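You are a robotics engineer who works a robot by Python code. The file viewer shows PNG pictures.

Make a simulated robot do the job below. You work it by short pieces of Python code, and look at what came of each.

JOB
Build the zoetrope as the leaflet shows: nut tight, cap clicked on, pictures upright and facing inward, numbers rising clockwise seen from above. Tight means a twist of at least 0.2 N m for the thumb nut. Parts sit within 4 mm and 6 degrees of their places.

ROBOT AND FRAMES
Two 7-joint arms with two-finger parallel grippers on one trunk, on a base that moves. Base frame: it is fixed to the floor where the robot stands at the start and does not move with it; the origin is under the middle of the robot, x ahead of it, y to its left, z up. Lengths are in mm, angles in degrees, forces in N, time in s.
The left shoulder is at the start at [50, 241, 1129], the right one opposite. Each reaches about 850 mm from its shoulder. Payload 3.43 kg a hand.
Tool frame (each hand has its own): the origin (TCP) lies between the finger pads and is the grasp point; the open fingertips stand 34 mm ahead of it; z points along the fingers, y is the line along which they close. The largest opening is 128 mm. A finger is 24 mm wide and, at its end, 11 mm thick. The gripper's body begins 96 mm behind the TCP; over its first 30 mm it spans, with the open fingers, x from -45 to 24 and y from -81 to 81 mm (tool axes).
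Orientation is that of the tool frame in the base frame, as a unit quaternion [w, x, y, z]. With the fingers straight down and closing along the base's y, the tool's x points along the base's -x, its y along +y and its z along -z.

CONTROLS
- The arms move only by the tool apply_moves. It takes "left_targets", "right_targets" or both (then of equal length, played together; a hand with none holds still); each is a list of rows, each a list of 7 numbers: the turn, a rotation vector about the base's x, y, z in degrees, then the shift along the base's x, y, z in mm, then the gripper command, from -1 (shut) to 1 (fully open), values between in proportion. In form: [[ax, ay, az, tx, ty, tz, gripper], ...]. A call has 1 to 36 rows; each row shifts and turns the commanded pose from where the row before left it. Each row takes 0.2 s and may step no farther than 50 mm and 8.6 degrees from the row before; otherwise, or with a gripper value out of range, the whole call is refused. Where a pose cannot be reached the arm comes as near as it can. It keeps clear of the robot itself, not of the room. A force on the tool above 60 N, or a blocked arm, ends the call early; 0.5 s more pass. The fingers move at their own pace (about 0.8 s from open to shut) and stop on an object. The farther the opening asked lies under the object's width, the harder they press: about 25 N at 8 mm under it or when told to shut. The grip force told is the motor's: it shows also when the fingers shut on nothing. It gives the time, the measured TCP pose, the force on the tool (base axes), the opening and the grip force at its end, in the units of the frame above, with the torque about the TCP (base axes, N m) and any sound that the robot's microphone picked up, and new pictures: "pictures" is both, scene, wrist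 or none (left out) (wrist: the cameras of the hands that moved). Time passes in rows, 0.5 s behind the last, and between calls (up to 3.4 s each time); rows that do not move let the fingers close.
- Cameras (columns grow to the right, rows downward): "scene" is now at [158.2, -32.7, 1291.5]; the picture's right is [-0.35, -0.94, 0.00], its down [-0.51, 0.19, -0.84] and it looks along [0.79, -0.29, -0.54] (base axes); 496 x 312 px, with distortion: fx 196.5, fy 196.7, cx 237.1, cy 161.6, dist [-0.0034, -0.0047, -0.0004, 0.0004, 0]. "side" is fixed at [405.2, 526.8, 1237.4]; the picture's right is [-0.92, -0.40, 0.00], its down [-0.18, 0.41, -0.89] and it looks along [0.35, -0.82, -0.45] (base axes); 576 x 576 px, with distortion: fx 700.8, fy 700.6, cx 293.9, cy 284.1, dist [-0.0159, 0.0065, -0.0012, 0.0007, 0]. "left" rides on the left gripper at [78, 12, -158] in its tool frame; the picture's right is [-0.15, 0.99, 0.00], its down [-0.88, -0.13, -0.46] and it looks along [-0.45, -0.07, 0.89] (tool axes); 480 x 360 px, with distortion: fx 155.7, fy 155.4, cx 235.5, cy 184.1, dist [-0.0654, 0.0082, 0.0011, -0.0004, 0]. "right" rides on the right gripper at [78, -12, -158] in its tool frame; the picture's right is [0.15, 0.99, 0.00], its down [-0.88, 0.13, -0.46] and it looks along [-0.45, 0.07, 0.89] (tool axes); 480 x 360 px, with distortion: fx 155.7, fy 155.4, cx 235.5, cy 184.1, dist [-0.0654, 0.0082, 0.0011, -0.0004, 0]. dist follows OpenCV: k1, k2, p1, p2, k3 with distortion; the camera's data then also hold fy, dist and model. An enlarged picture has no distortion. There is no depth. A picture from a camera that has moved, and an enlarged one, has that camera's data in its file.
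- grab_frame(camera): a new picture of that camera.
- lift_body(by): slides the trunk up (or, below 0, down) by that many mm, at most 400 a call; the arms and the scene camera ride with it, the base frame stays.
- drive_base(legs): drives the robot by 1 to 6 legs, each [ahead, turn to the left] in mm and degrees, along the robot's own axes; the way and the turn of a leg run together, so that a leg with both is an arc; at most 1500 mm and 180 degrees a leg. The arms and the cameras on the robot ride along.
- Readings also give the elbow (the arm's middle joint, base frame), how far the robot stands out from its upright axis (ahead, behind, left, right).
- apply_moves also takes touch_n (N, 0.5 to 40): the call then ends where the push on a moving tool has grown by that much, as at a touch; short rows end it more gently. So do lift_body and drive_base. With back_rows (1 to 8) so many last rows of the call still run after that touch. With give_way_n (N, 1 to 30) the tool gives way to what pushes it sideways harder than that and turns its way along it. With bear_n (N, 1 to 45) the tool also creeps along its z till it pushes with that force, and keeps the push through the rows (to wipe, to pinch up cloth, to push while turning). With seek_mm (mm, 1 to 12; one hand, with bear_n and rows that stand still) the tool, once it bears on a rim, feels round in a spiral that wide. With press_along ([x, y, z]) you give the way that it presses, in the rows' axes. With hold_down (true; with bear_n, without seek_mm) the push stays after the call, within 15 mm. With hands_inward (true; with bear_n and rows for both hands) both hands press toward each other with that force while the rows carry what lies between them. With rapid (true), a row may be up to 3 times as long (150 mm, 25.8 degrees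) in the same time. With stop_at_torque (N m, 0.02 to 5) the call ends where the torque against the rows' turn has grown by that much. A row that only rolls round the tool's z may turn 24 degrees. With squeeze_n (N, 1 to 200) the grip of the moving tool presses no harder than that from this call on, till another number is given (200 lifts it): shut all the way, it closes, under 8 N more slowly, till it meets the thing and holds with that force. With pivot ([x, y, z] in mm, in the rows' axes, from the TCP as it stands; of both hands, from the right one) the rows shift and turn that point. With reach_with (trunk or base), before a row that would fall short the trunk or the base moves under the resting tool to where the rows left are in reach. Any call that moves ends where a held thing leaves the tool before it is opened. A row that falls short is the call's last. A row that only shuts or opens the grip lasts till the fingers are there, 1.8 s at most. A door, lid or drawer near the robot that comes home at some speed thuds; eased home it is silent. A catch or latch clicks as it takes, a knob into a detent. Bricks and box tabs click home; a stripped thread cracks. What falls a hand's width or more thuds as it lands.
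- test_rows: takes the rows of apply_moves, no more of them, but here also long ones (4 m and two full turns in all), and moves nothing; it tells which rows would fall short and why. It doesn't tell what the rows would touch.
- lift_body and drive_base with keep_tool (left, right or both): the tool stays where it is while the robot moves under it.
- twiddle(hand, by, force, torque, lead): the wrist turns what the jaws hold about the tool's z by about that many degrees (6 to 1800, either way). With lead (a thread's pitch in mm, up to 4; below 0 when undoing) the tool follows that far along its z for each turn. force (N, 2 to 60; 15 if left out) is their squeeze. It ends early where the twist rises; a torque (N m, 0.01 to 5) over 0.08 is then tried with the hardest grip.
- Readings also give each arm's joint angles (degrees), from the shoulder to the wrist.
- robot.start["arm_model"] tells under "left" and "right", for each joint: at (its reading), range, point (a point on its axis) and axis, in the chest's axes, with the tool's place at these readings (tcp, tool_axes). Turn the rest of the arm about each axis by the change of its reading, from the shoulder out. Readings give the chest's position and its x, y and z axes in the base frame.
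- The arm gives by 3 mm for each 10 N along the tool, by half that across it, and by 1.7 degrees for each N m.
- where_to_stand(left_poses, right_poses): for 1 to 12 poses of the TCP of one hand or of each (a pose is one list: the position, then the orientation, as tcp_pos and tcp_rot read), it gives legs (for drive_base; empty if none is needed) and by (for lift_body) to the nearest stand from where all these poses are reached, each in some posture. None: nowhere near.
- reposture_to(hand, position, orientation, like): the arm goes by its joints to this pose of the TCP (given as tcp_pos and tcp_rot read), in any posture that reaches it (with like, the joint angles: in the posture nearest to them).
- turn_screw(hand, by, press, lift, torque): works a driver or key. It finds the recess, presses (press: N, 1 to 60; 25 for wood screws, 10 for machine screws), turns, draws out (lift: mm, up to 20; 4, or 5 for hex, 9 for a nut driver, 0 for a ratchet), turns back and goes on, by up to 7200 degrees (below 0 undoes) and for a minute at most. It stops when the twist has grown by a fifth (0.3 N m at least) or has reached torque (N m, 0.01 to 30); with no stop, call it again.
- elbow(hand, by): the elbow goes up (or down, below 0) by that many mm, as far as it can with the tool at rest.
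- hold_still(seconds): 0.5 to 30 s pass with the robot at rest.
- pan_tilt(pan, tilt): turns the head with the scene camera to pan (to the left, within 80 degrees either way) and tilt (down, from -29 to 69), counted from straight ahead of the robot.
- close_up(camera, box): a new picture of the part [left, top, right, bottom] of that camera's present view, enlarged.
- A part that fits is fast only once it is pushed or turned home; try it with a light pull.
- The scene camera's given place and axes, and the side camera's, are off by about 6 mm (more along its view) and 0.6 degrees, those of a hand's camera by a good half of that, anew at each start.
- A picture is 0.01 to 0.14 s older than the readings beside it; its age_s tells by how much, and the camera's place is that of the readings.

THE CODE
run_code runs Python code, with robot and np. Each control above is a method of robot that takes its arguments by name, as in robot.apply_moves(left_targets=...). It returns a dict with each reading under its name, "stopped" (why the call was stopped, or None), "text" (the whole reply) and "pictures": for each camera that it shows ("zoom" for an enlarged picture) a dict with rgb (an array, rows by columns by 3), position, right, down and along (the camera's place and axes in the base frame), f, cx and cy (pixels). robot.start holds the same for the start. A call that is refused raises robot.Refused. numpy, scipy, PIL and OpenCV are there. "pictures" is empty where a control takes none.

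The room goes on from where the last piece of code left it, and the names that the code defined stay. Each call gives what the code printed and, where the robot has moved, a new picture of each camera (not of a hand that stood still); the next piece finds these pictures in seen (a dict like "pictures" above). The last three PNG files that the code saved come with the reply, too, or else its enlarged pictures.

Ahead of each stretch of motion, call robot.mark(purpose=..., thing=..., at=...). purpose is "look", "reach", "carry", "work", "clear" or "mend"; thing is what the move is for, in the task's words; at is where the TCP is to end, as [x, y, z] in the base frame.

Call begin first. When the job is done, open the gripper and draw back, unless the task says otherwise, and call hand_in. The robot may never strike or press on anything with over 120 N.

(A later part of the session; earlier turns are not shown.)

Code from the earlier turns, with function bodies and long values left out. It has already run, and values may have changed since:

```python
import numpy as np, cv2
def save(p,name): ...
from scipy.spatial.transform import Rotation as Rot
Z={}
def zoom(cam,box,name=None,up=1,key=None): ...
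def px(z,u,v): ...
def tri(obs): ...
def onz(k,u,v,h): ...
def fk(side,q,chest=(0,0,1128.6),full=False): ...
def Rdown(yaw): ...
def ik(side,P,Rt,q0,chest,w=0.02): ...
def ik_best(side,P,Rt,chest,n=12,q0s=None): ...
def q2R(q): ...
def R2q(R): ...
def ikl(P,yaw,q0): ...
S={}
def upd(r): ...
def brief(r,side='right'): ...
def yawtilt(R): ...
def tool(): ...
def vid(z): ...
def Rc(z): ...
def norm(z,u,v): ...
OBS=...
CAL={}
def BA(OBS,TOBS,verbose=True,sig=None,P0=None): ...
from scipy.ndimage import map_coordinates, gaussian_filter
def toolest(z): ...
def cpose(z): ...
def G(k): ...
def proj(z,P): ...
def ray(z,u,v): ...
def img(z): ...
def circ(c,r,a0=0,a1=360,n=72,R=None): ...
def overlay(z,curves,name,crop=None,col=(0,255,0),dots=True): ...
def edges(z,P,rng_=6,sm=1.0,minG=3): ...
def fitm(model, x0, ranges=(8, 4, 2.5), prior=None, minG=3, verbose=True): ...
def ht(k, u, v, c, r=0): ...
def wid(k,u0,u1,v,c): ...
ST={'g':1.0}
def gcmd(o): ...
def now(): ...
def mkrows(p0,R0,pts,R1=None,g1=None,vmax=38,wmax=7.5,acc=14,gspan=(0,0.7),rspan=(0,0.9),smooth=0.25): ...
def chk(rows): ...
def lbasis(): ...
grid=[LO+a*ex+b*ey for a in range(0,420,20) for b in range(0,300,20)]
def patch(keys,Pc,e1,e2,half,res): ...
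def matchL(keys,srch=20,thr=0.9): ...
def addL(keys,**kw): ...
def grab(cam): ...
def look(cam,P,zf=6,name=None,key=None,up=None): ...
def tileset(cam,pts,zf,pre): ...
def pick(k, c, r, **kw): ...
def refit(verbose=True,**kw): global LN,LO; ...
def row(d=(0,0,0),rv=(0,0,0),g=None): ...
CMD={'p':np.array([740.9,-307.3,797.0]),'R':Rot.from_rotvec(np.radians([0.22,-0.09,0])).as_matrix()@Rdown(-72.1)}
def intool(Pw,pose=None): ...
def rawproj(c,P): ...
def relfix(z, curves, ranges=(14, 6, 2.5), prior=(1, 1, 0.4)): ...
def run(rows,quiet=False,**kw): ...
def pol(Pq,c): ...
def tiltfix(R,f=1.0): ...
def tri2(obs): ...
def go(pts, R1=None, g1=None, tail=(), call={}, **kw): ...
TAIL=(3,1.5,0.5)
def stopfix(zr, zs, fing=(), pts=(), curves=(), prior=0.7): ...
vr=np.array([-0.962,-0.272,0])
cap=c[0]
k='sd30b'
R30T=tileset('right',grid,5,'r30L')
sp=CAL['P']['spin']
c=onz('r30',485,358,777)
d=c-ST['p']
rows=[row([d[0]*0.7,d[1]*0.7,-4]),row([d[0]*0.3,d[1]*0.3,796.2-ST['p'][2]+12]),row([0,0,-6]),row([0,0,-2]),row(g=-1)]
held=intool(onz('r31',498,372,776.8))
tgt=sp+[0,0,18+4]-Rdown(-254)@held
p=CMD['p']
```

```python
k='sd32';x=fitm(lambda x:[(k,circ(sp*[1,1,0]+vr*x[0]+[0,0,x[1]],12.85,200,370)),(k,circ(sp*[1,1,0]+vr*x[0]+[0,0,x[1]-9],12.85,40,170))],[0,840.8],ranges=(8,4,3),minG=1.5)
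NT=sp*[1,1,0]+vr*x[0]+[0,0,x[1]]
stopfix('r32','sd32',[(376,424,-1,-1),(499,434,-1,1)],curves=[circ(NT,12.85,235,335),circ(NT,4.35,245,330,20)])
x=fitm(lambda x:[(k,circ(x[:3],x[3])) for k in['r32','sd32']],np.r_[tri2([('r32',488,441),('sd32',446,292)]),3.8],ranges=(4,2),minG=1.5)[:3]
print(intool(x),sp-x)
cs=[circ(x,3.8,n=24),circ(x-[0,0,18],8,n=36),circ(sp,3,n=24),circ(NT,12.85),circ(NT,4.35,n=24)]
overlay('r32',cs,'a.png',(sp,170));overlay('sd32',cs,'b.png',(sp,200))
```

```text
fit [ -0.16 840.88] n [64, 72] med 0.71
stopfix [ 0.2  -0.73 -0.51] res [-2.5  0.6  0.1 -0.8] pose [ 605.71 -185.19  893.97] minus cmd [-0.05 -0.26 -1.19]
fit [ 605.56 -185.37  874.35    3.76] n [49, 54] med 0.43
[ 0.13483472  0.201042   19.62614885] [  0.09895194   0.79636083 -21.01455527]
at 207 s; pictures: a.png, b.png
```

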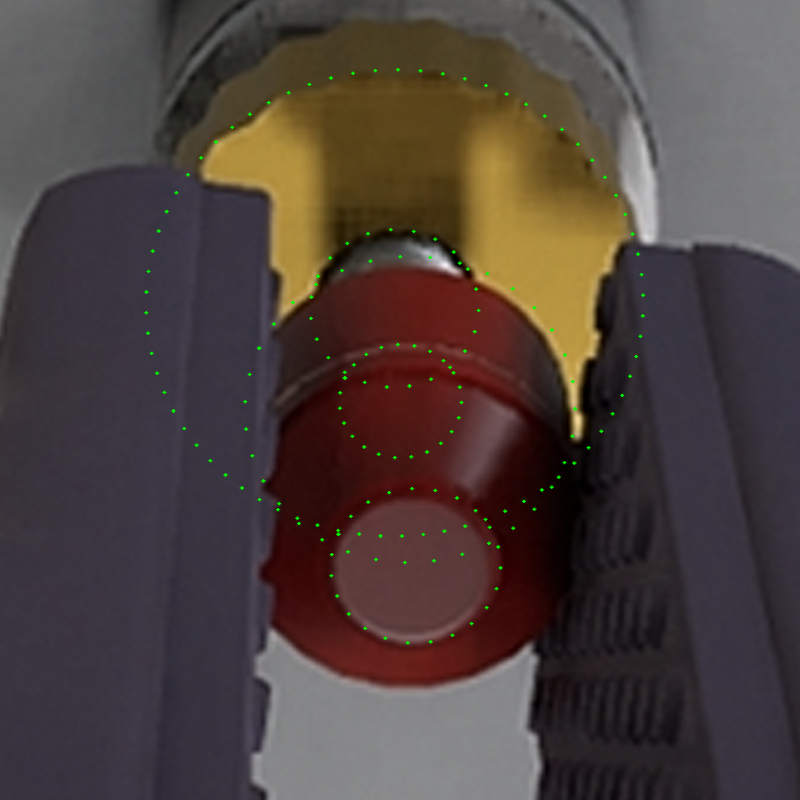

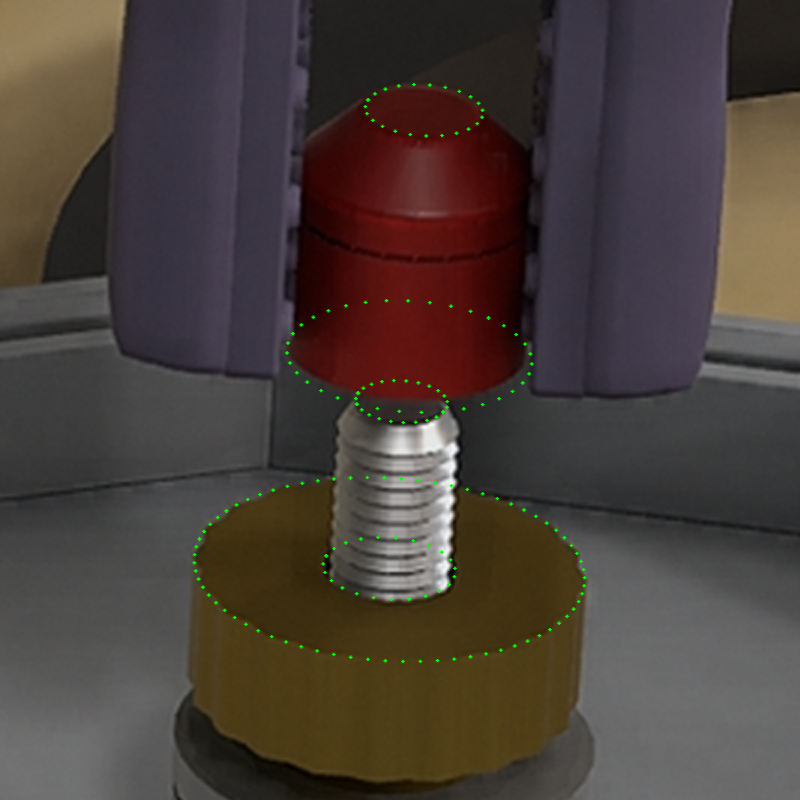

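```python
rows=[row([0.05,0.8,-1.5])]+[row([0,0,-2])]*7
r=run(rows,touch_n=4)
look('side',sp+[0,0,0],6,'b.png','sd33')
```

```text
t 208.3 stop stopped in row 6 (right hand): the force on the tool changed by as much as was asked; the commanded pose now lies on the row's line, as far along as the tool got pos [606.8, -183.7, 887.4] yaw/tilt (105.94, [-0.09, 0.07]) F [-1.0, -0.4, -1.0] T [-0.01, 0.01, 0.04] open 14.6 grip 25.8 q [75.5, 50.1, -76.3, 128.0, -95.8, 97.6, 150.1]
   > right joints allow a turn about the tool's z of: [20.0, -320.0]
   > stopped in row 6 (right hand): the force on the tool changed by as much as was asked; the commanded pose now lies on the row's line, as far along as the tool got
   est [ 606.14 -183.05  888.38] (105.96, [-0.05, 0.03]) minus cmd [ 0.33  1.07 -0.  ] [ 0.03  0.05 -0.04]
at 208 s; pictures: scene, right, side, b.png
```

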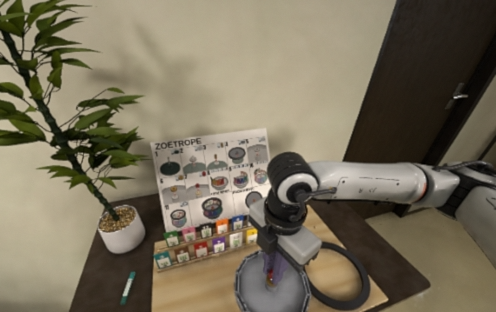

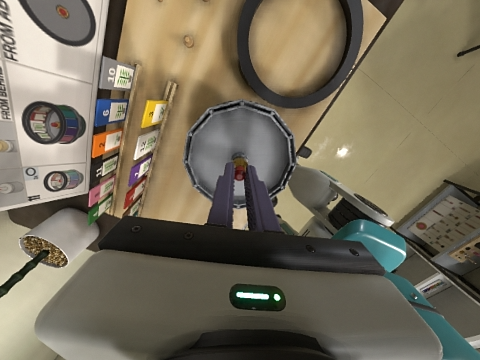

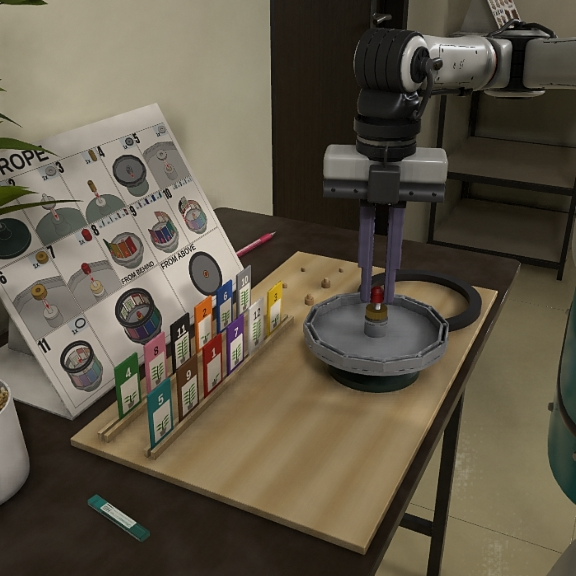

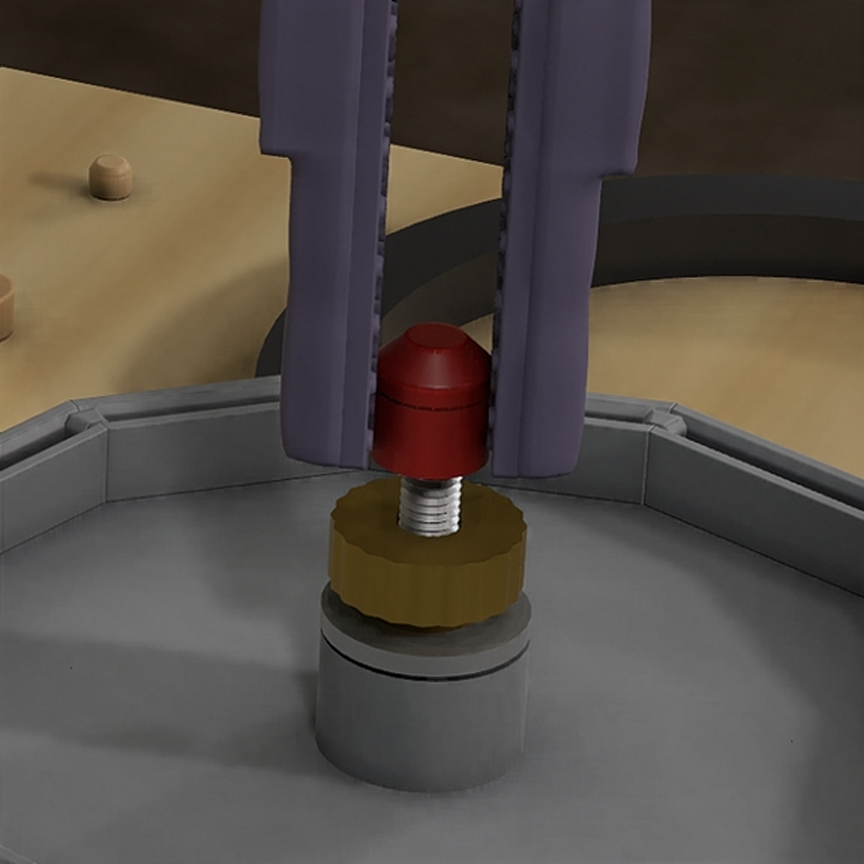

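```python
look('right',sp,6,None,'r33')
stopfix('r33','sd33',[(367,469,-1,-1),(493,477,-1,1)],curves=[circ(NT,12.85,235,335)])
x=fitm(lambda x:[(k,circ(x[:3],3.76)) for k in['r33','sd33']],ST['p']+ST['R']@[0.13,0.2,19.6],ranges=(4,2),minG=1.5)[:3]
print(intool(x),sp-x)
cs=[circ(x,3.8,n=24),circ(x-[0,0,17],8,n=36),circ(sp,3,n=24),circ(NT,12.85),circ(NT,4.35,n=24)]
overlay('r33',cs,'a.png',(sp,170));overlay('sd33',cs,'b.png',(sp,200))
```

```text
stopfix [ 0.34 -0.56 -0.26] res [-4.   0.1 -3.6 -0.1] pose [ 606.48 -183.61  888.12] minus cmd [ 0.67  0.51 -0.26]
fit [ 606.11 -183.72  868.66] n [49, 53] med 0.62
[ 0.01946758  0.36577521 19.45471726] [ -0.45618177  -0.84756554 -15.33057549]
at 208 s; pictures: a.png, b.png
```

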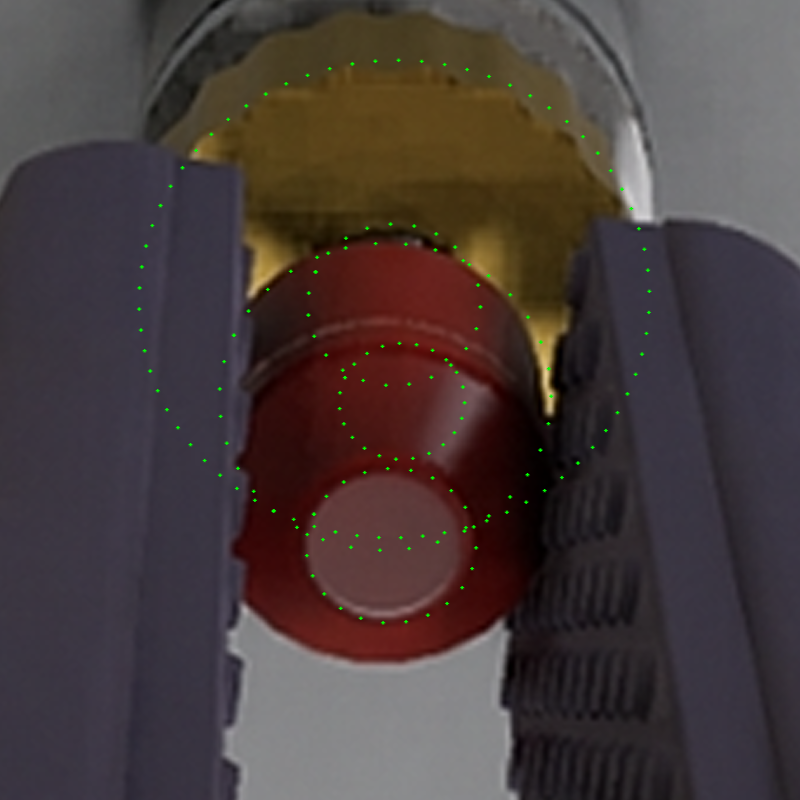

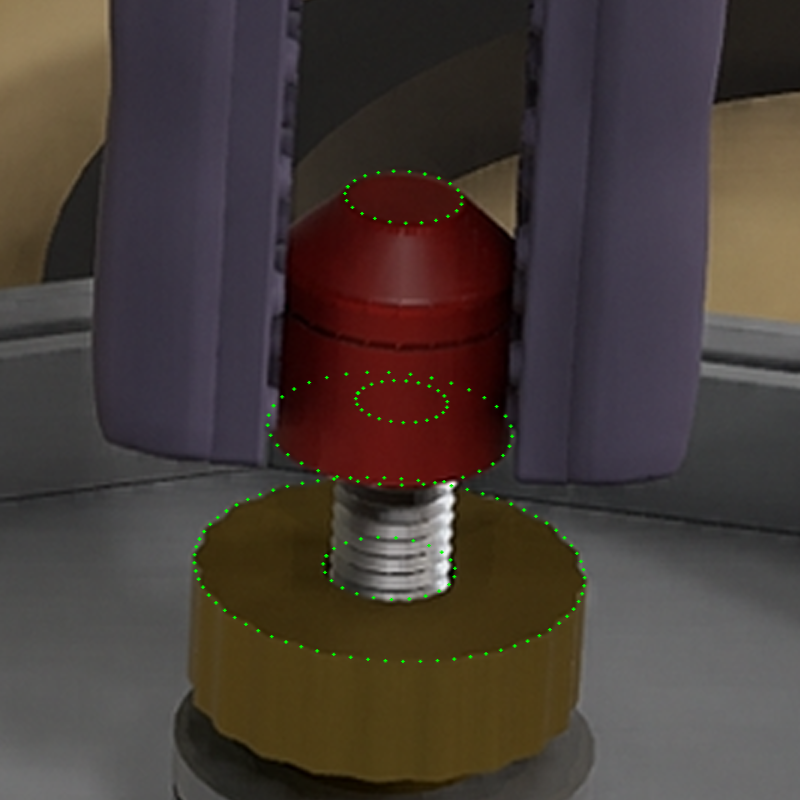

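```python
robot.mark(purpose='work',thing='red cap: press it on until it clicks',at=[605.7,-184.6,878])
rows=[row([-0.45,-0.5,-0.5]),row([0,0,-1.5])]+[row([0,0,-2])]*8
r=run(rows,touch_n=20)
look('side',sp+[0,0,0],6,'b.png','sd34')
```

```text
t 210.7 stop None pos [606.1, -183.6, 877.8] yaw/tilt (106.17, [0.23, 0.11]) F [-2.6, -1.2, 16.2] T [-0.08, 0.1, 0.06] open 15.0 grip 25.0 q [74.1, 50.4, -77.1, 128.0, -97.9, 96.5, 149.7]
   > right joints allow a turn about the tool's z of: [20.0, -320.0]
   > heard: snap
   est [ 605.73 -183.22  877.37] (106.17, [0.27, 0.01]) minus cmd [0.37 1.41 6.99] [ 0.01 -0.27  0.17]
at 211 s; pictures: scene, right, side, b.png
```

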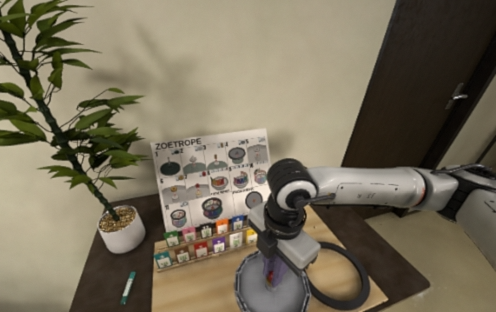

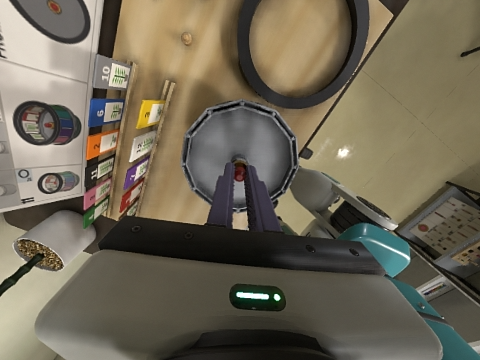

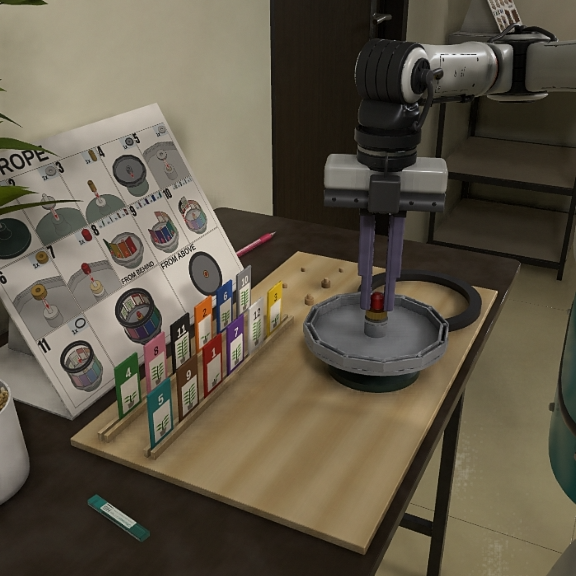

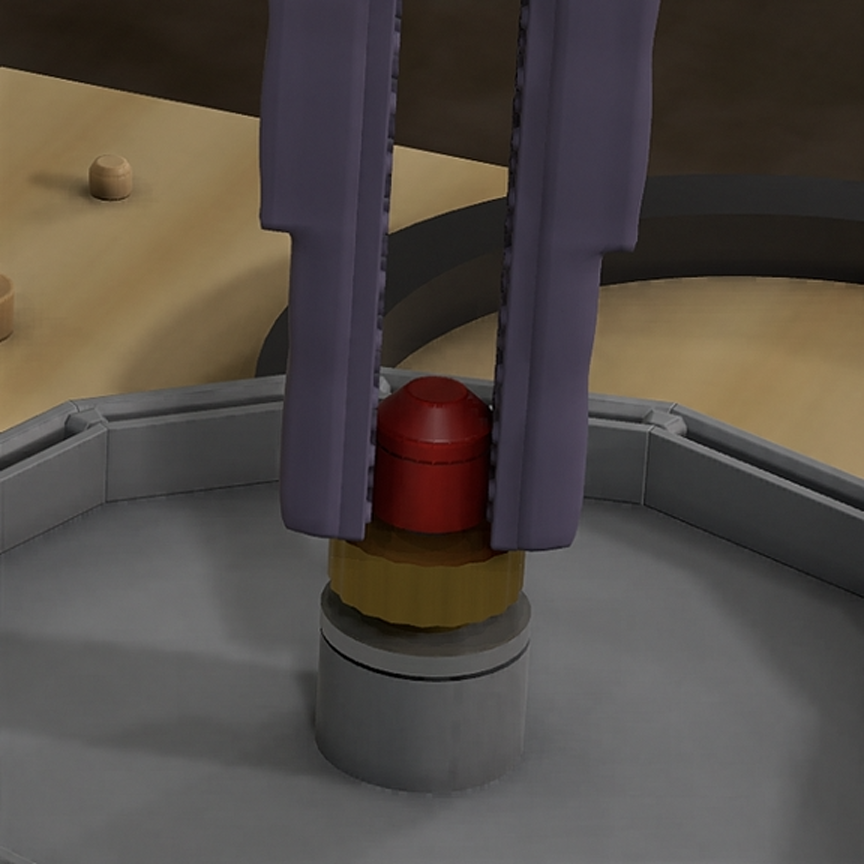

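```python
robot.mark(purpose='work',thing='red cap: light pull to check it holds',at=[605.7,-184.6,879])
r=run([row([0,-0.2,3]),row([0,-0.1,2]),row([0,0,1.1]),row(),row(),row()])
print(r.get('right_mean force'))
look('side',sp+[0,0,0],6,'b.png','sd35')
```

```text
t 211.9 stop None pos [606.2, -183.7, 877.8] yaw/tilt (106.1, [0.0, -0.0]) F [-0.4, -0.6, 2.4] T [-0.02, -0.01, 0.06] open 14.7 grip 24.9 q [74.1, 50.3, -77.0, 128.0, -97.7, 96.5, 149.7]
   > right joints allow a turn about the tool's z of: [20.0, -320.0]
   est [ 605.43 -182.63  878.35] (106.2, [0.07, 0.06]) minus cmd [0.07 2.3  1.88] [ 0.06 -0.07  0.2 ]
[-0.15, -0.32, 2.21]
at 212 s; pictures: scene, side, b.png
```

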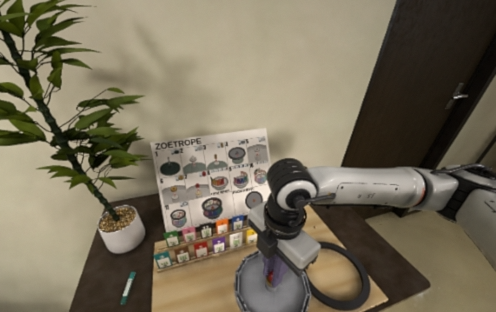

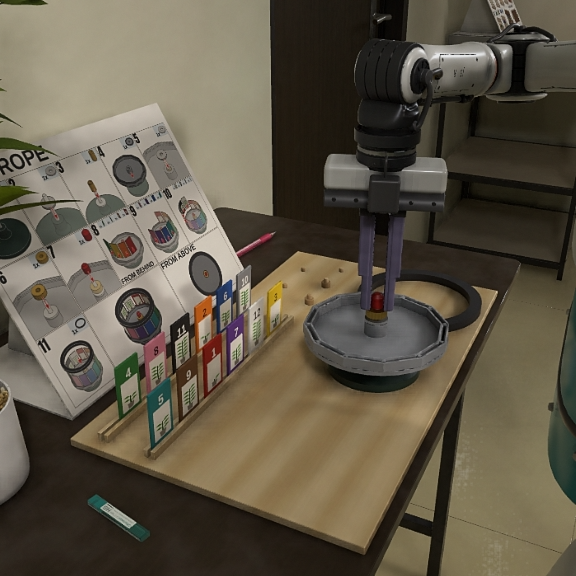

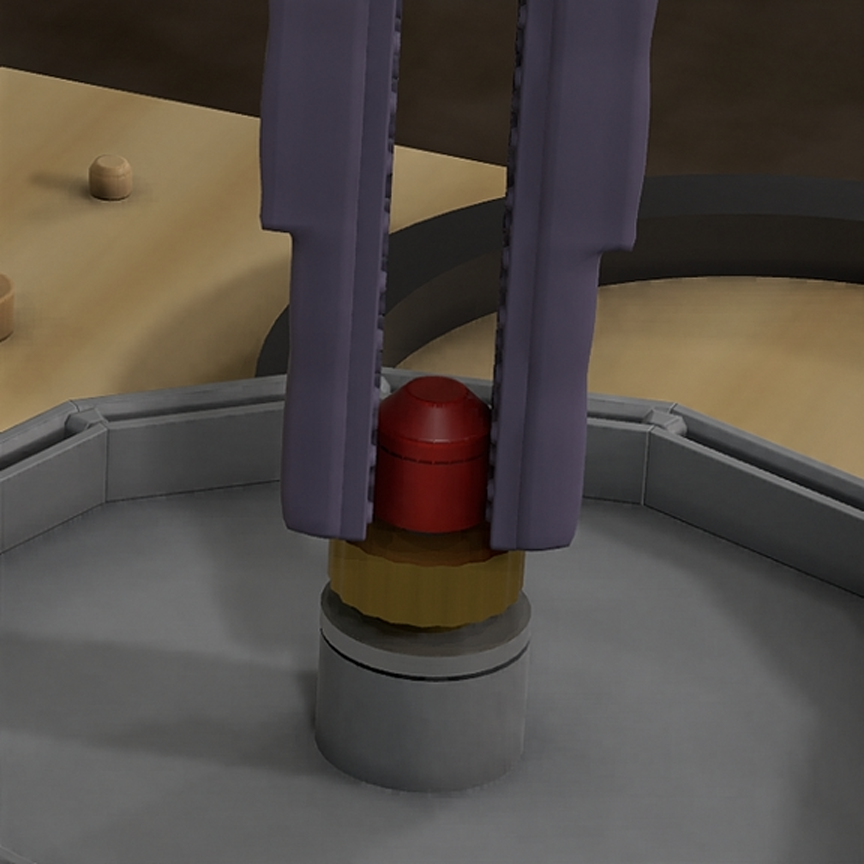

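```python
r=run([row([0,0,1.3]),row([0,0,0.9]),row(),row(),row()])
print(r.get('right_mean force'))
look('side',sp+[0,0,0],6,'b.png','sd36')
```

```text
t 213.0 stop None pos [606.2, -183.7, 877.8] yaw/tilt (106.1, [0.07, 0.09]) F [-0.2, 0.1, -3.5] T [-0.03, -0.06, 0.08] open 14.7 grip 25.0 q [74.1, 50.3, -77.0, 128.0, -97.7, 96.6, 149.8]
   > right joints allow a turn about the tool's z of: [20.0, -320.0]
   est [ 605.55 -182.61  878.33] (106.2, [0.06, 0.11]) minus cmd [ 0.19  2.32 -0.35] [ 0.11 -0.06  0.2 ]
[0.07, 0.31, -3.19]
at 213 s; pictures: scene, side, b.png
```

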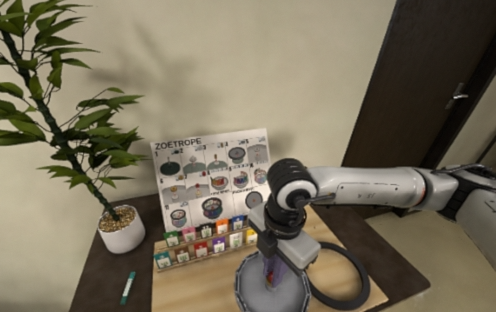

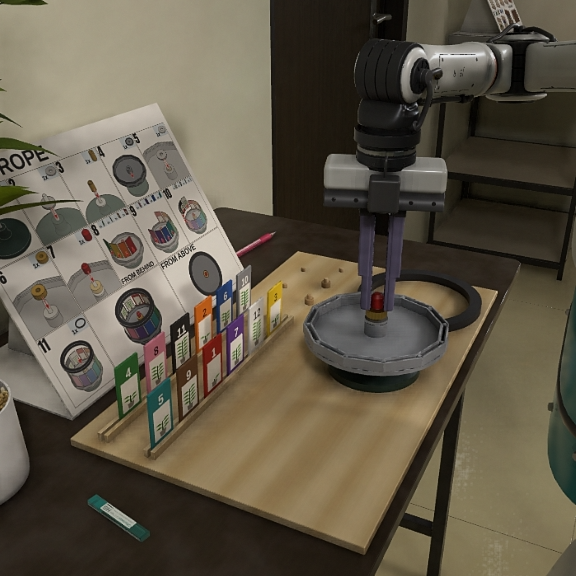

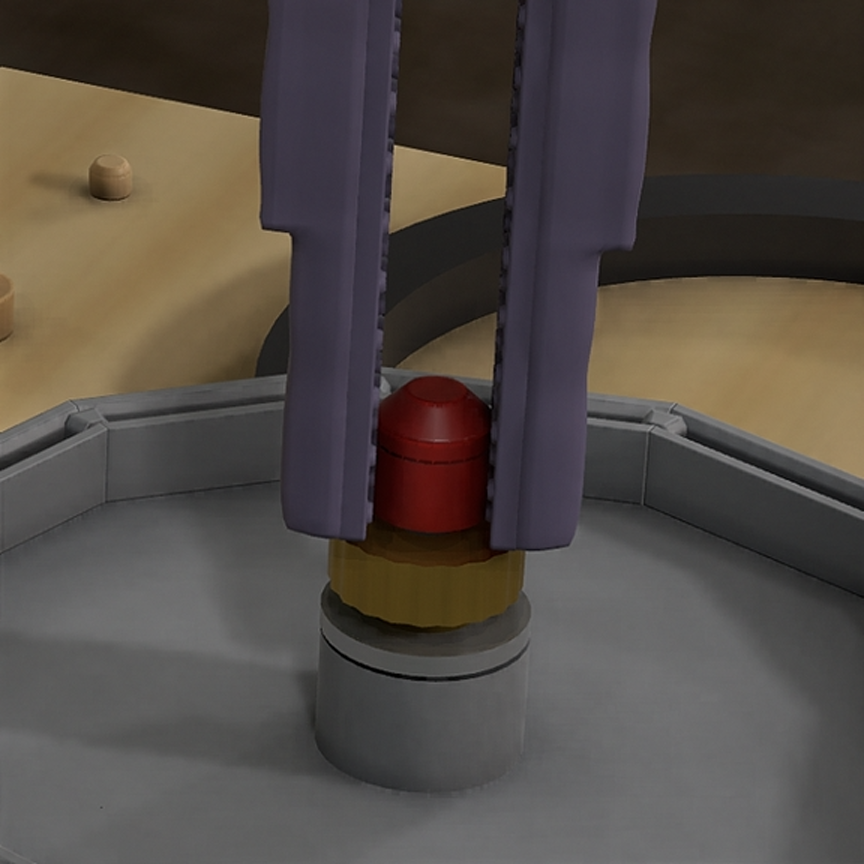

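```python
CW,CH,CT=35.0,75.5,3.0
def Rz(a): return Rot.from_euler('z',a,degrees=True).as_matrix()
def Ev(v): return Rot.from_rotvec(np.radians(v)).as_matrix()
def seg(a,b,n): return np.asarray(a,float)+np.linspace(0,1,n)[:,None]*(np.asarray(b,float)-a)
def hidden(o,Pts,boxes):
    h=np.zeros(len(Pts),bool)
    for c,R,hs in boxes:
        oo=(o-c)@R;d=(Pts-o)@R;d=np.where(np.abs(d)<1e-9,1e-9,d);t1=(-hs-oo)/d;t2=(hs-oo)/d
        tn=np.minimum(t1,t2).max(1);tf=np.maximum(t1,t2).min(1);h|=(tn<tf)&(tn<1-0.3/np.linalg.norm(d,axis=1))&(tf>0)
    return h
def cardbox(c,R,m=0): return (c,R,np.array([CT/2+m,CW/2+m,CH/2+m]))   # x: face normal, y: width, z: up; c: centre
def toolboxes(p,R,op,m=1.0):
    B=[(p+R@[-10,0,-135],R,np.array([36+m,83+m,42+m]))]
    for s in(-1,1):
        B+=[(p+R@[0,s*(op/2+6),15],R,np.array([12+m,6+m,19+m])),(p+R@[0,s*(op/2+8.7),-50],R,np.array([13+m,8.7+m,47+m]))]
    return B
def cardedges(w=None,h=None,t=None):
    w=(w or CW)/2;h=(h or CH)/2;t=(t or CT)/2;E=[]
    for sx in(-1,1):
        for sy in(-1,1): E.append((seg([sx*t,sy*w,-h+2],[sx*t,sy*w,h-2],24),[sx,0,0],[0,sy,0]))
        for sz in(-1,1): E.append((seg([sx*(t-0.25),-w+2,sz*(h-0.25)],[sx*(t-0.25),w-2,sz*(h-0.25)],12),[sx,0,0],[0,0,sz]))
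    for sy in(-1,1):
        for sz in(-1,1): E.append((seg([-t+0.9,sy*(w-0.25),sz*(h-0.25)],[t-0.9,sy*(w-0.25),sz*(h-0.25)],3),[0,sy,0],[0,0,sz]))
    return E
def visedges(z,c,R,E,boxes,sil=False):
    o=cpose(G(z))[0];out=[]
    for i,(Pl,n1,n2) in enumerate(E):
        Pw=c+Pl@R.T;v=o-Pw.mean(0);v/=np.linalg.norm(v);a,b=v@(R@n1),v@(R@n2)
        if max(a,b)<0.02 or (sil and min(a,b)>0): continue
        ok=~hidden(o,Pw,boxes);uv=proj(z,Pw);H,W=G(z)['rgb'].shape[:2];up=G(z)['up'];ok&=(uv[:,0]>8)&(uv[:,1]>8)&(uv[:,0]<W*up-8)&(uv[:,1]<H*up-8)
        if ok.sum()>=2: out.append((i,ok))
    return out
RN=176.4
rackR=Rz(RN)
ux=np.array([np.sin(np.radians(3.6)),np.cos(np.radians(3.6)),0])
RACK={}
for i,n in enumerate([5,9,1,7,12,3]): RACK[n]=(np.array([754.0,-49.3,834.5-CH/2])+ux*50*(2-i),rackR)
for i,n in enumerate([4,8,11,2,6,10]): RACK[n]=(np.array([812.4,-75.9,834.5-CH/2])+ux*50*(2-i),rackR)
def railboxes(): return [(np.array([x_,y_,764.]),rackR,np.array([7.5,165,5.5])) for x_,y_ in[(752.5,-74),(810.8,-101)]]
def fitcard(n,views,free=False,ranges=(9,5,2.5)):
    c0,R0=RACK[n];x=np.zeros(9)
    for rg in ranges:
        c=c0+x[:3];R=Ev(x[3:6])@R0;V=[]
        for k in views:
            z=Z[k];B=[cardbox(*RACK[m],0.8) for m in RACK if m!=n]+railboxes()
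            if z['t']>100: B+=toolboxes(*toolest(z),z.get('open',30))
            V+=[(k,i,ok) for i,ok in visedges(k,c,R,cardedges(),B,sil=True)]
        def model(y):
            E=cardedges(CW+y[6],CH,CT+y[8]);return [(k,(c0+y[:3]+E[i][0]@(Ev(y[3:6])@R0).T)[ok]) for k,i,ok in V]
        x=fitm(model,x,ranges=(rg,),prior=[2,2,2,1,1,1]+([2,2,2] if free else [.001]*3),verbose=False)
    return c0+x[:3],Ev(x[3:6])@R0,x,model(x)
views=['sd_cap','sd_cards','sd_rack','r5_cap','r30','r30cl','r30cr','r1_c','r1_b','r2_c','r14w']
for it in range(2):
  for n in range(1,13):
    c,R,x,M=fitcard(n,views,True);RACK[n]=(c,R)
    if it: print(n,(c+R[:,2]*CH/2).round(1),'az',np.degrees(np.arctan2(R[1,0],R[0,0])).round(1),'lean',np.degrees(R[:2,2]).round(1),'dw,dt',x[[6,8]].round(2))
cs=[RACK[n][0]+e[0]@RACK[n][1].T for n in RACK for e in cardedges()]
overlay('sd_cap',cs,'a.png');overlay('r5_cap',cs,'b.png');overlay('r30cl',cs,'c.png');
```

```text
1 [754.  -49.4 835.3] az 177.3 lean [-1.5  0. ] dw,dt [0.72 0.09]
2 [ 810.2 -126.   835.3] az 177.5 lean [-1.9  0.2] dw,dt [0.89 0.11]
3 [ 746.8 -198.9  835.5] az 177.2 lean [-1.7  0.3] dw,dt [ 0.93 -0.14]
4 [817.2  23.9 835.2] az 177.2 lean [-1.7  0.2] dw,dt [ 0.83 -0.07]
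5 [758.5  50.6 835.2] az 178.1 lean [-1.6  0. ] dw,dt [0.76 0.49]
6 [ 807.8 -175.7  835.5] az 177.2 lean [-1.8  0.3] dw,dt [ 0.81 -0.03]
7 [751.6 -99.2 835.6] az 177.2 lean [-1.6  0.2] dw,dt [ 0.91 -0.1 ]
8 [814.9 -26.2 835.1] az 177.4 lean [-1.8  0. ] dw,dt [ 1.02 -0.03]
9 [756.3   0.5 835.3] az 177.2 lean [-1.5  0.1] dw,dt [0.51 0.15]
10 [ 805.2 -225.9  836.6] az 177.0 lean [4.8 0.2] dw,dt [ 0.75 -1.55]
11 [812.7 -76.1 835.1] az 177.4 lean [-1.6  0.1] dw,dt [ 0.84 -0.07]
12 [ 749.2 -149.2  835.2] az 177.3 lean [-1.6  0.1] dw,dt [ 0.94 -0.09]
at 213 s; pictures: a.png, b.png, c.png
```

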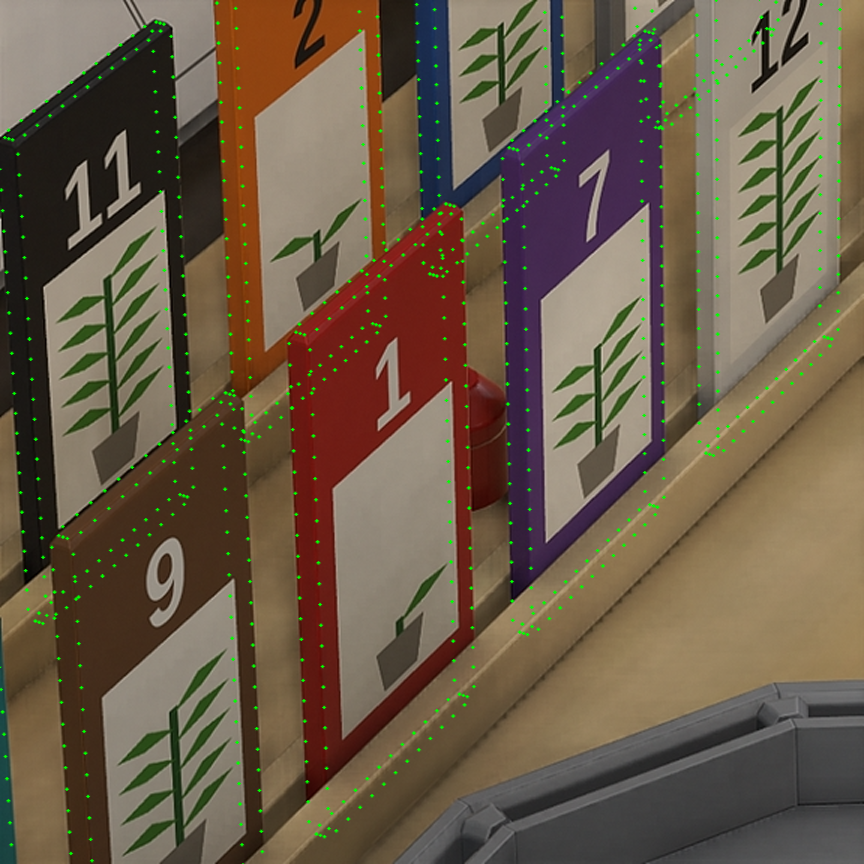

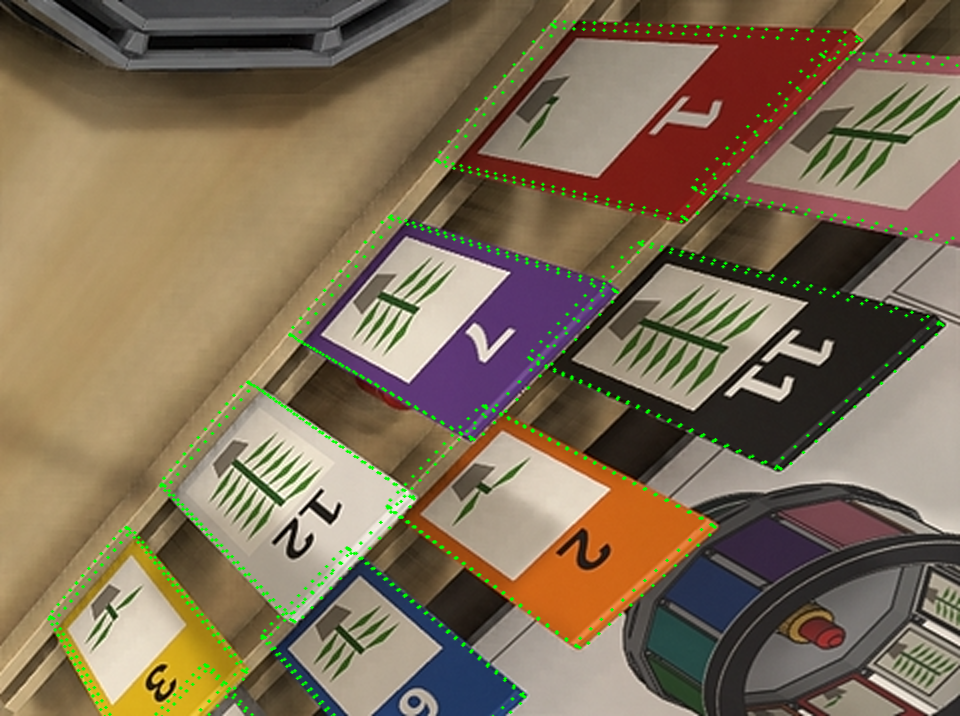

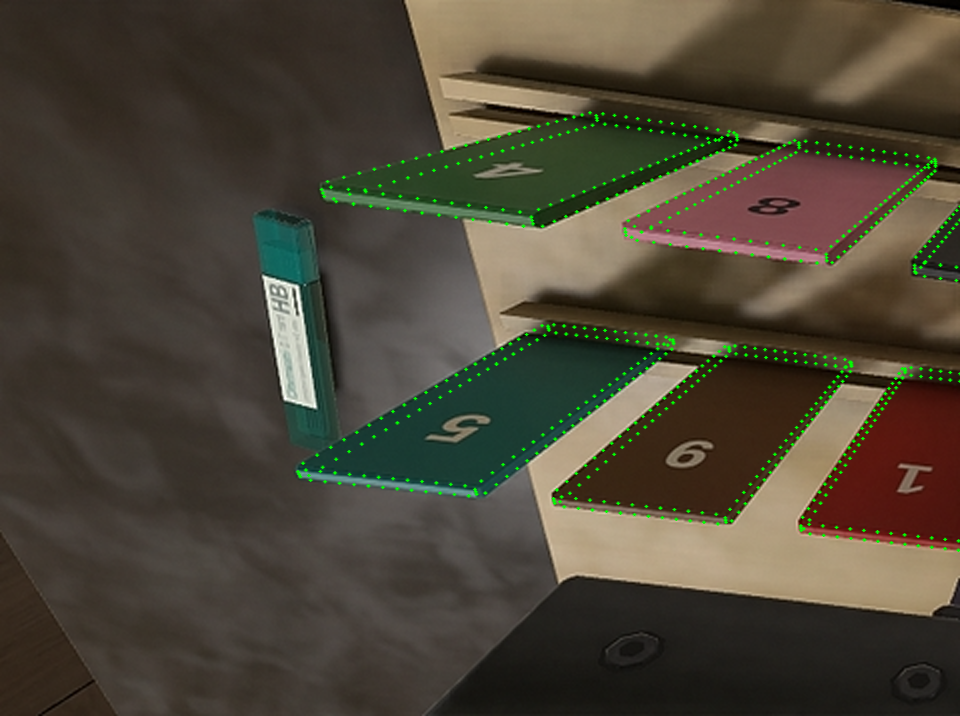

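```python
CW,CH=35.9,76.0
RN=177.3;rackR=Rz(RN);ux=np.array([np.sin(np.radians(2.7)),np.cos(np.radians(2.7)),0])
lean=Ev(-1.6*ux)
for i,n in enumerate([5,9,1,7,12,3]): RACK[n]=(np.array([753.95,-49.3,835.3])+ux*49.95*(2-i)-lean[:,2]*CH/2,lean@rackR)
for i,n in enumerate([4,8,11,2,6,10]): RACK[n]=(np.array([812.55,-76.0,835.3])+ux*49.95*(2-i)-lean[:,2]*CH/2,lean@rackR)
print(lean[:,2],RACK[1][0])
PLACED={}
DR={'c':np.array([605.7,-184.8,818.6]),'R':Rz(9.0)}   # centre of the rim's top plane; x points at a slot
def drumedges():
    E=[];t15=np.tan(np.radians(15))
    for k in range(12):
        Rk=Rz(30*k);n=Rk[:,0]
        for a,z_,f in[(85,0,1),(75,0,-1),(75,-12,-1)]:
            E.append((seg([a,-a*t15+2.5,z_],[a,a*t15-2.5,z_],8)@Rk.T,n*f,z_,'h'))
        for a,f in[(85,1),(75,-1)]:
            E.append((seg([a,a*t15,-1.5],[a,a*t15,-10.5],5)@Rk.T,Rz(30*k+15)[:,0]*f,-1,'v'))
    return E
DE=drumedges()
def sceneboxes(z,held=None,skip=None):
    z=G(z);B=[cardbox(*v,0.8) for k,v in PLACED.items() if k!=skip]+[cardbox(*v,0.8) for k,v in RACK.items() if k!=skip]
    B+=[(DR['c']+[0,0,15],np.eye(3),np.array([15,15,28.]))]+toolboxes(ST['p'],ST['R'],S['right_opening'])
    if held is not None: B.append(cardbox(*held,1.0))
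    return B
def wallboxes(c,R): return [(c+R@Rz(30*k)@[80,0,-8.5],R@Rz(30*k),np.array([4.6,21,8.1])) for k in range(12)]
def drumvis(k,c,R,B):
    o=cpose(G(k))[0];out=[];H,W=G(k)['rgb'].shape[:2];up=G(k)['up'];B=B+wallboxes(c,R)
    for i,(Pl,n,z_,ty) in enumerate(DE):
        Pw=c+Pl@R.T;v=o-Pw.mean(0);v/=np.linalg.norm(v);fr=v@(R@n)
        if z_<0 and fr<0.25: continue
        if z_==0 and 0<fr<0.08: continue
        uv=proj(k,Pw);ok=~hidden(o,Pw,B)&(uv[:,0]>8)&(uv[:,1]>8)&(uv[:,0]<W*up-8)&(uv[:,1]<H*up-8)
        if ok.sum()>=2: out.append((k,i,ok))
    return out
def fitdrum(views,held=None,ranges=(5,3,2),search=True,prior=(.3,.3,.3,.5,.5,5)):
    c0,R0=DR['c'].copy(),DR['R'].copy()
    if search:
        k=views[0];z=G(k);key='_gm'
        if key not in z:
            g=gaussian_filter(img(z).astype(np.float32).mean(2),1.2);z[key]=np.gradient(g)
        best=[]
        for a in np.arange(-15,15,0.25):
            R=R0@Rz(a);s=[]
            for _,i,ok in drumvis(k,c0,R,sceneboxes(k,held)) if a%3==0 or a==-15 else V:
                uv=proj(k,c0+DE[i][0][ok]@R.T);t=uv[-1]-uv[0];t/=np.linalg.norm(t);gy,gx=[map_coordinates(q,[uv[:,1],uv[:,0]],order=1) for q in z[key]]
                s+=list(np.minimum(np.abs(gx*-t[1]+gy*t[0]),5))
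            if a%3==0: V=drumvis(k,c0,R,sceneboxes(k,held))
            best.append((np.mean(s),a))
        R0=R0@Rz(max(best)[1])
    x=np.zeros(6)
    for rg in ranges:
        V=[v for k in views for v in drumvis(k,c0+x[:3],Ev(x[3:])@R0,sceneboxes(k,held))]
        model=lambda y:[(k,y[:3]+c0+DE[i][0][ok]@(Ev(y[3:])@R0).T) for k,i,ok in V]
        x=fitm(model,x,ranges=(rg,),prior=prior,minG=1.2,verbose=False)
    DR['c'],DR['R']=c0+x[:3],Ev(x[3:])@R0
    print('drum',DR['c'].round(2),'az',np.degrees(np.arctan2(DR['R'][1,0],DR['R'][0,0])).round(2),'tilt',np.degrees(DR['R'][:2,2]).round(2),'n',len(V))
    return model(x)
look('side',DR['c'],3.6,None,'sdD')
M=fitdrum(['sdD'],prior=(.1,.1,.5,.5,.5,5));overlay('sdD',[m[1] for m in M],'a.png')
look('right',DR['c'],2.4,None,'rD');ST['p'],ST['R']=toolest(Z['rD'])
M=fitdrum(['rD'],search=False,ranges=(6,3,2),prior=(2,2,2,.5,.5,5));overlay('rD',[m[1] for m in M],'b.png')
ch=np.array(S['chest position'])
for q4 in (143,144): P_,R_,pts=fk('right',[90,50,-90,q4,-90,90,0],ch,True);print(q4,np.linalg.norm(pts[5]-pts[1]),pts[1])
```

```text
[-0.02789064  0.00131529  0.99961012] [755.0098444  -49.34998099 797.31481563]
drum [ 605.44 -184.9   819.18] az 8.26 tilt [-0.12  0.06] n 36
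drum [ 605.17 -183.38  819.28] az 7.89 tilt [-1.89  0.55] n 32
143 231.5948257278838 [ 309.3 -241.8 1135.8]
144 226.65408135836927 [ 309.3 -241.8 1135.8]
at 213 s; pictures: a.png, b.png
```

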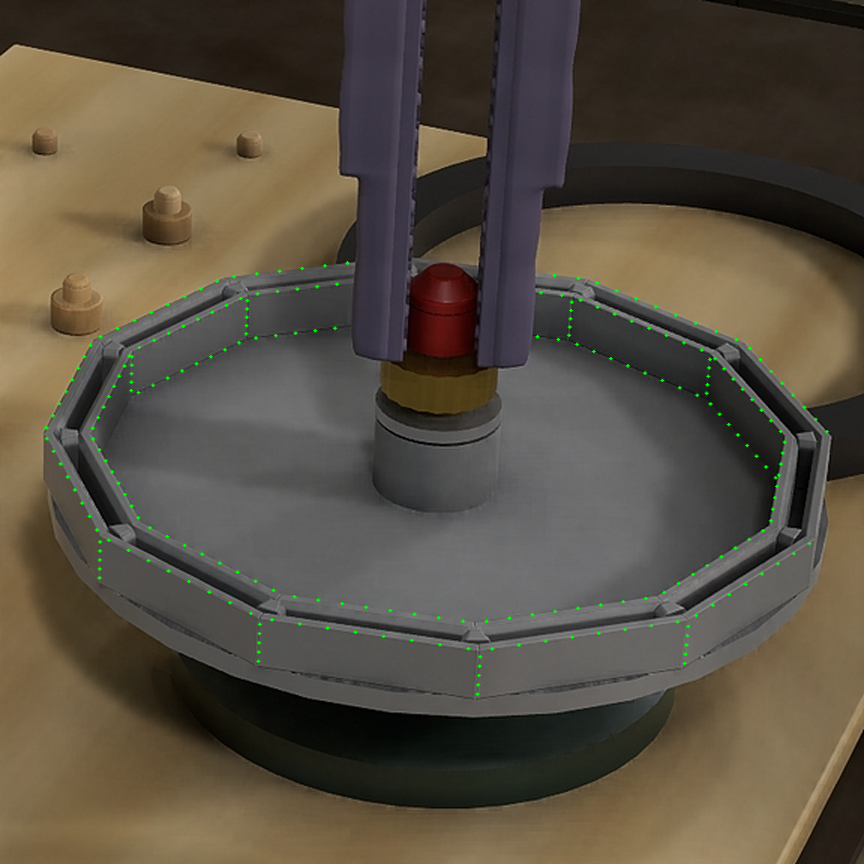

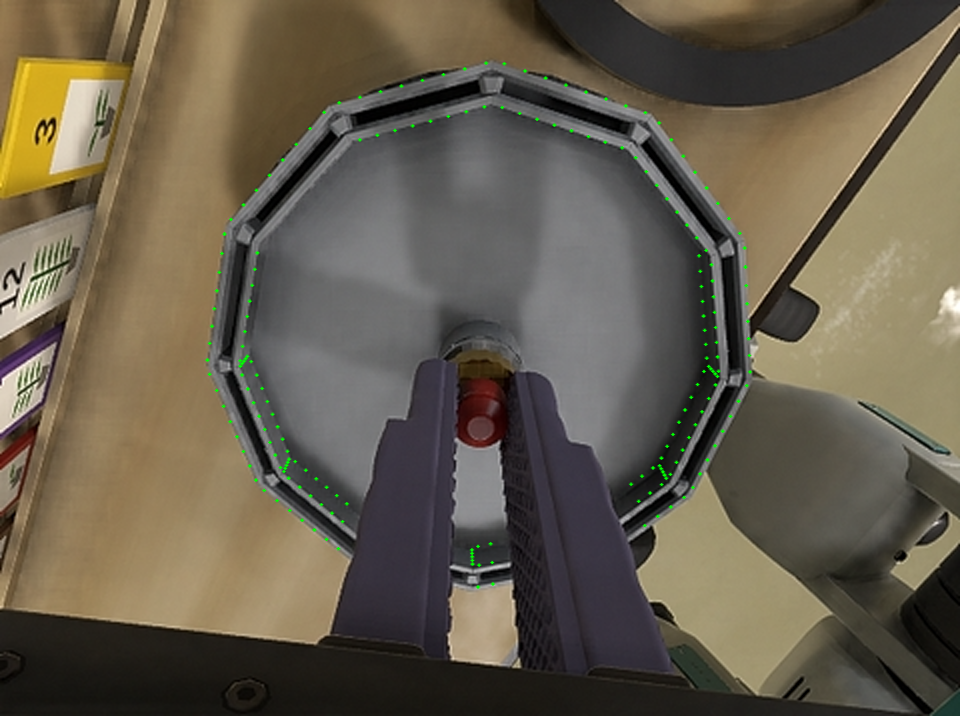

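```python
DR={'c':np.array([605.44,-184.9,819.18]),'R':Rz(8.26)}
def slot(k):
    Rk=DR['R']@Rz(-30*(k-1));return DR['c']+Rk@[80,0,0],Rk@Rz(180)
def az(R): return float(np.degrees(np.arctan2(R[1,0],R[0,0])))
YAW={'v':-254.0}
def yawto(y):
    d=y-(YAW['v']+((yawtilt(CMD['R'])[0]-YAW['v']+180)%360-180));return (Rdown(y),d)
def bodypts(p,R,op,card=None):
    Pl=[[x,s*y,z] for x in(-12,0,12) for s in(-1,1) for y in(op/2,op/2+11) for z in(34,17,0)]+[[x,s*(op/2+17),z] for x in(-12,12) for s in(-1,1) for z in(0,-40)]
    Pw=p+np.array(Pl)@R.T
    if card is not None:
        c,Rc_=card;Q=np.array([[0,y,z] for y in np.linspace(-18,18,7) for z in(-38,-28,-18,0)]);Pw=np.vstack([Pw,p+(c+Q@Rc_.T)@R.T])
    return Pw
def clearance(rows,op,card=None,skip=None):
    B=[cardbox(*v) for D in(PLACED,RACK) for k,v in D.items() if not(D is RACK and k==skip)]+[(DR['c']+[0,0,15],np.eye(3),np.array([13,13,26.]))]+wallboxes(DR['c'],DR['R'])
    p=CMD['p'].copy();R=CMD['R'].copy();out=[]
    for w in rows:
        m=1e9
        for t in range(4):
            p=p+np.array(w[3:6])/4;R=Ev(np.array(w[:3])/4)@R;Pw=bodypts(p,R,op,card)
            for c,Rb,hs in B: m=min(m,np.linalg.norm(np.maximum(np.abs((Pw-c)@Rb)-hs,0),axis=1).min())
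        out.append(round(float(m)))
    return out
def plan(pts,y,g1=None,tail=TAIL,**kw):
    pts=[np.array(q,float) for q in pts];pts[-1]=pts[-1]+[0,0,sum(tail)]
    kw={**dict(acc=10,vmax=40,wmax=8.2,smooth=0.2),**kw}
    rows=mkrows(CMD['p'],CMD['R'],pts,yawto(y),g1,**kw)
    return rows+[[0.,0.,0.,0.,0.,-float(t),rows[-1][6]] for t in tail]
def pickpt(k):
    c,R=RACK[k];b=c-R[:,2]*(CH/2-4);return np.array([b[0],b[1],835.3])
OPEN=16
def to_card(k,y,zc,rise=None,dry=False):
    P=pickpt(k);p=CMD['p'];pts=[[p[0],p[1],zc],[P[0],P[1],max(zc-12,893)],[P[0],P[1],875]]
    L=[np.linalg.norm(np.subtract(a,b)) for a,b in zip([p]+pts[:-1],pts)];f0=(rise if rise is not None else L[0]-12)/sum(L)
    rows=plan(pts,y,gcmd(OPEN),rspan=(f0,0.97),gspan=(f0,min(1,f0+0.3)),tail=(2,0.6))
    cl=clearance(rows,OPEN);print('clear',cl)
    if dry: chk(rows);return
    robot.mark(purpose='reach',thing='card %d'%k,at=[float(P[0]),float(P[1]),837.5])
    r=run(rows);YAW['v']=y;return r
CMD['p']=np.array([605.6,-184.4,878.6]);CMD['R']=ST['R']
to_card(1,RN-270,918,rise=24,dry=True)
robot.mark(purpose='clear',thing='red cap',at=[606,-184,910])
r=run([row(g=gcmd(26))],quiet=True)
r=to_card(1,RN-270,918,rise=24)
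look('right',RACK[1][0]+[0,0,20],6,'a.png','r37');look('side',sp,6,'b.png','sd37b');look('side',RACK[1][0]+[0,0,30],6,'c.png','sd37')
```

```text
Traceback (most recent call last):
  File "code71", line 42, in <module>
    to_card(1,RN-270,918,rise=24,dry=True)
    ~~~~~~~^^^^^^^^^^^^^^^^^^^^^^^^^^^^^^^
  File "code71", line 36, in to_card
    rows=plan(pts,y,gcmd(OPEN),rspan=(f0,0.97),gspan=(f0,min(1,f0+0.3)),tail=(2,0.6))
  File "code71", line 28, in plan
    rows=mkrows(CMD['p'],CMD['R'],pts,yawto(y),g1,**kw)
  File "code19", line 18, in mkrows
    elif np.ndim(R1)==0:
         ~~~~~~~^^^^
ValueError: setting an array element with a sequence. The requested array has an inhomogeneous shape after 1 dimensions. The detected shape was (2,) + inhomogeneous part.
at 213 s; pictures: none, as the robot has not moved
```

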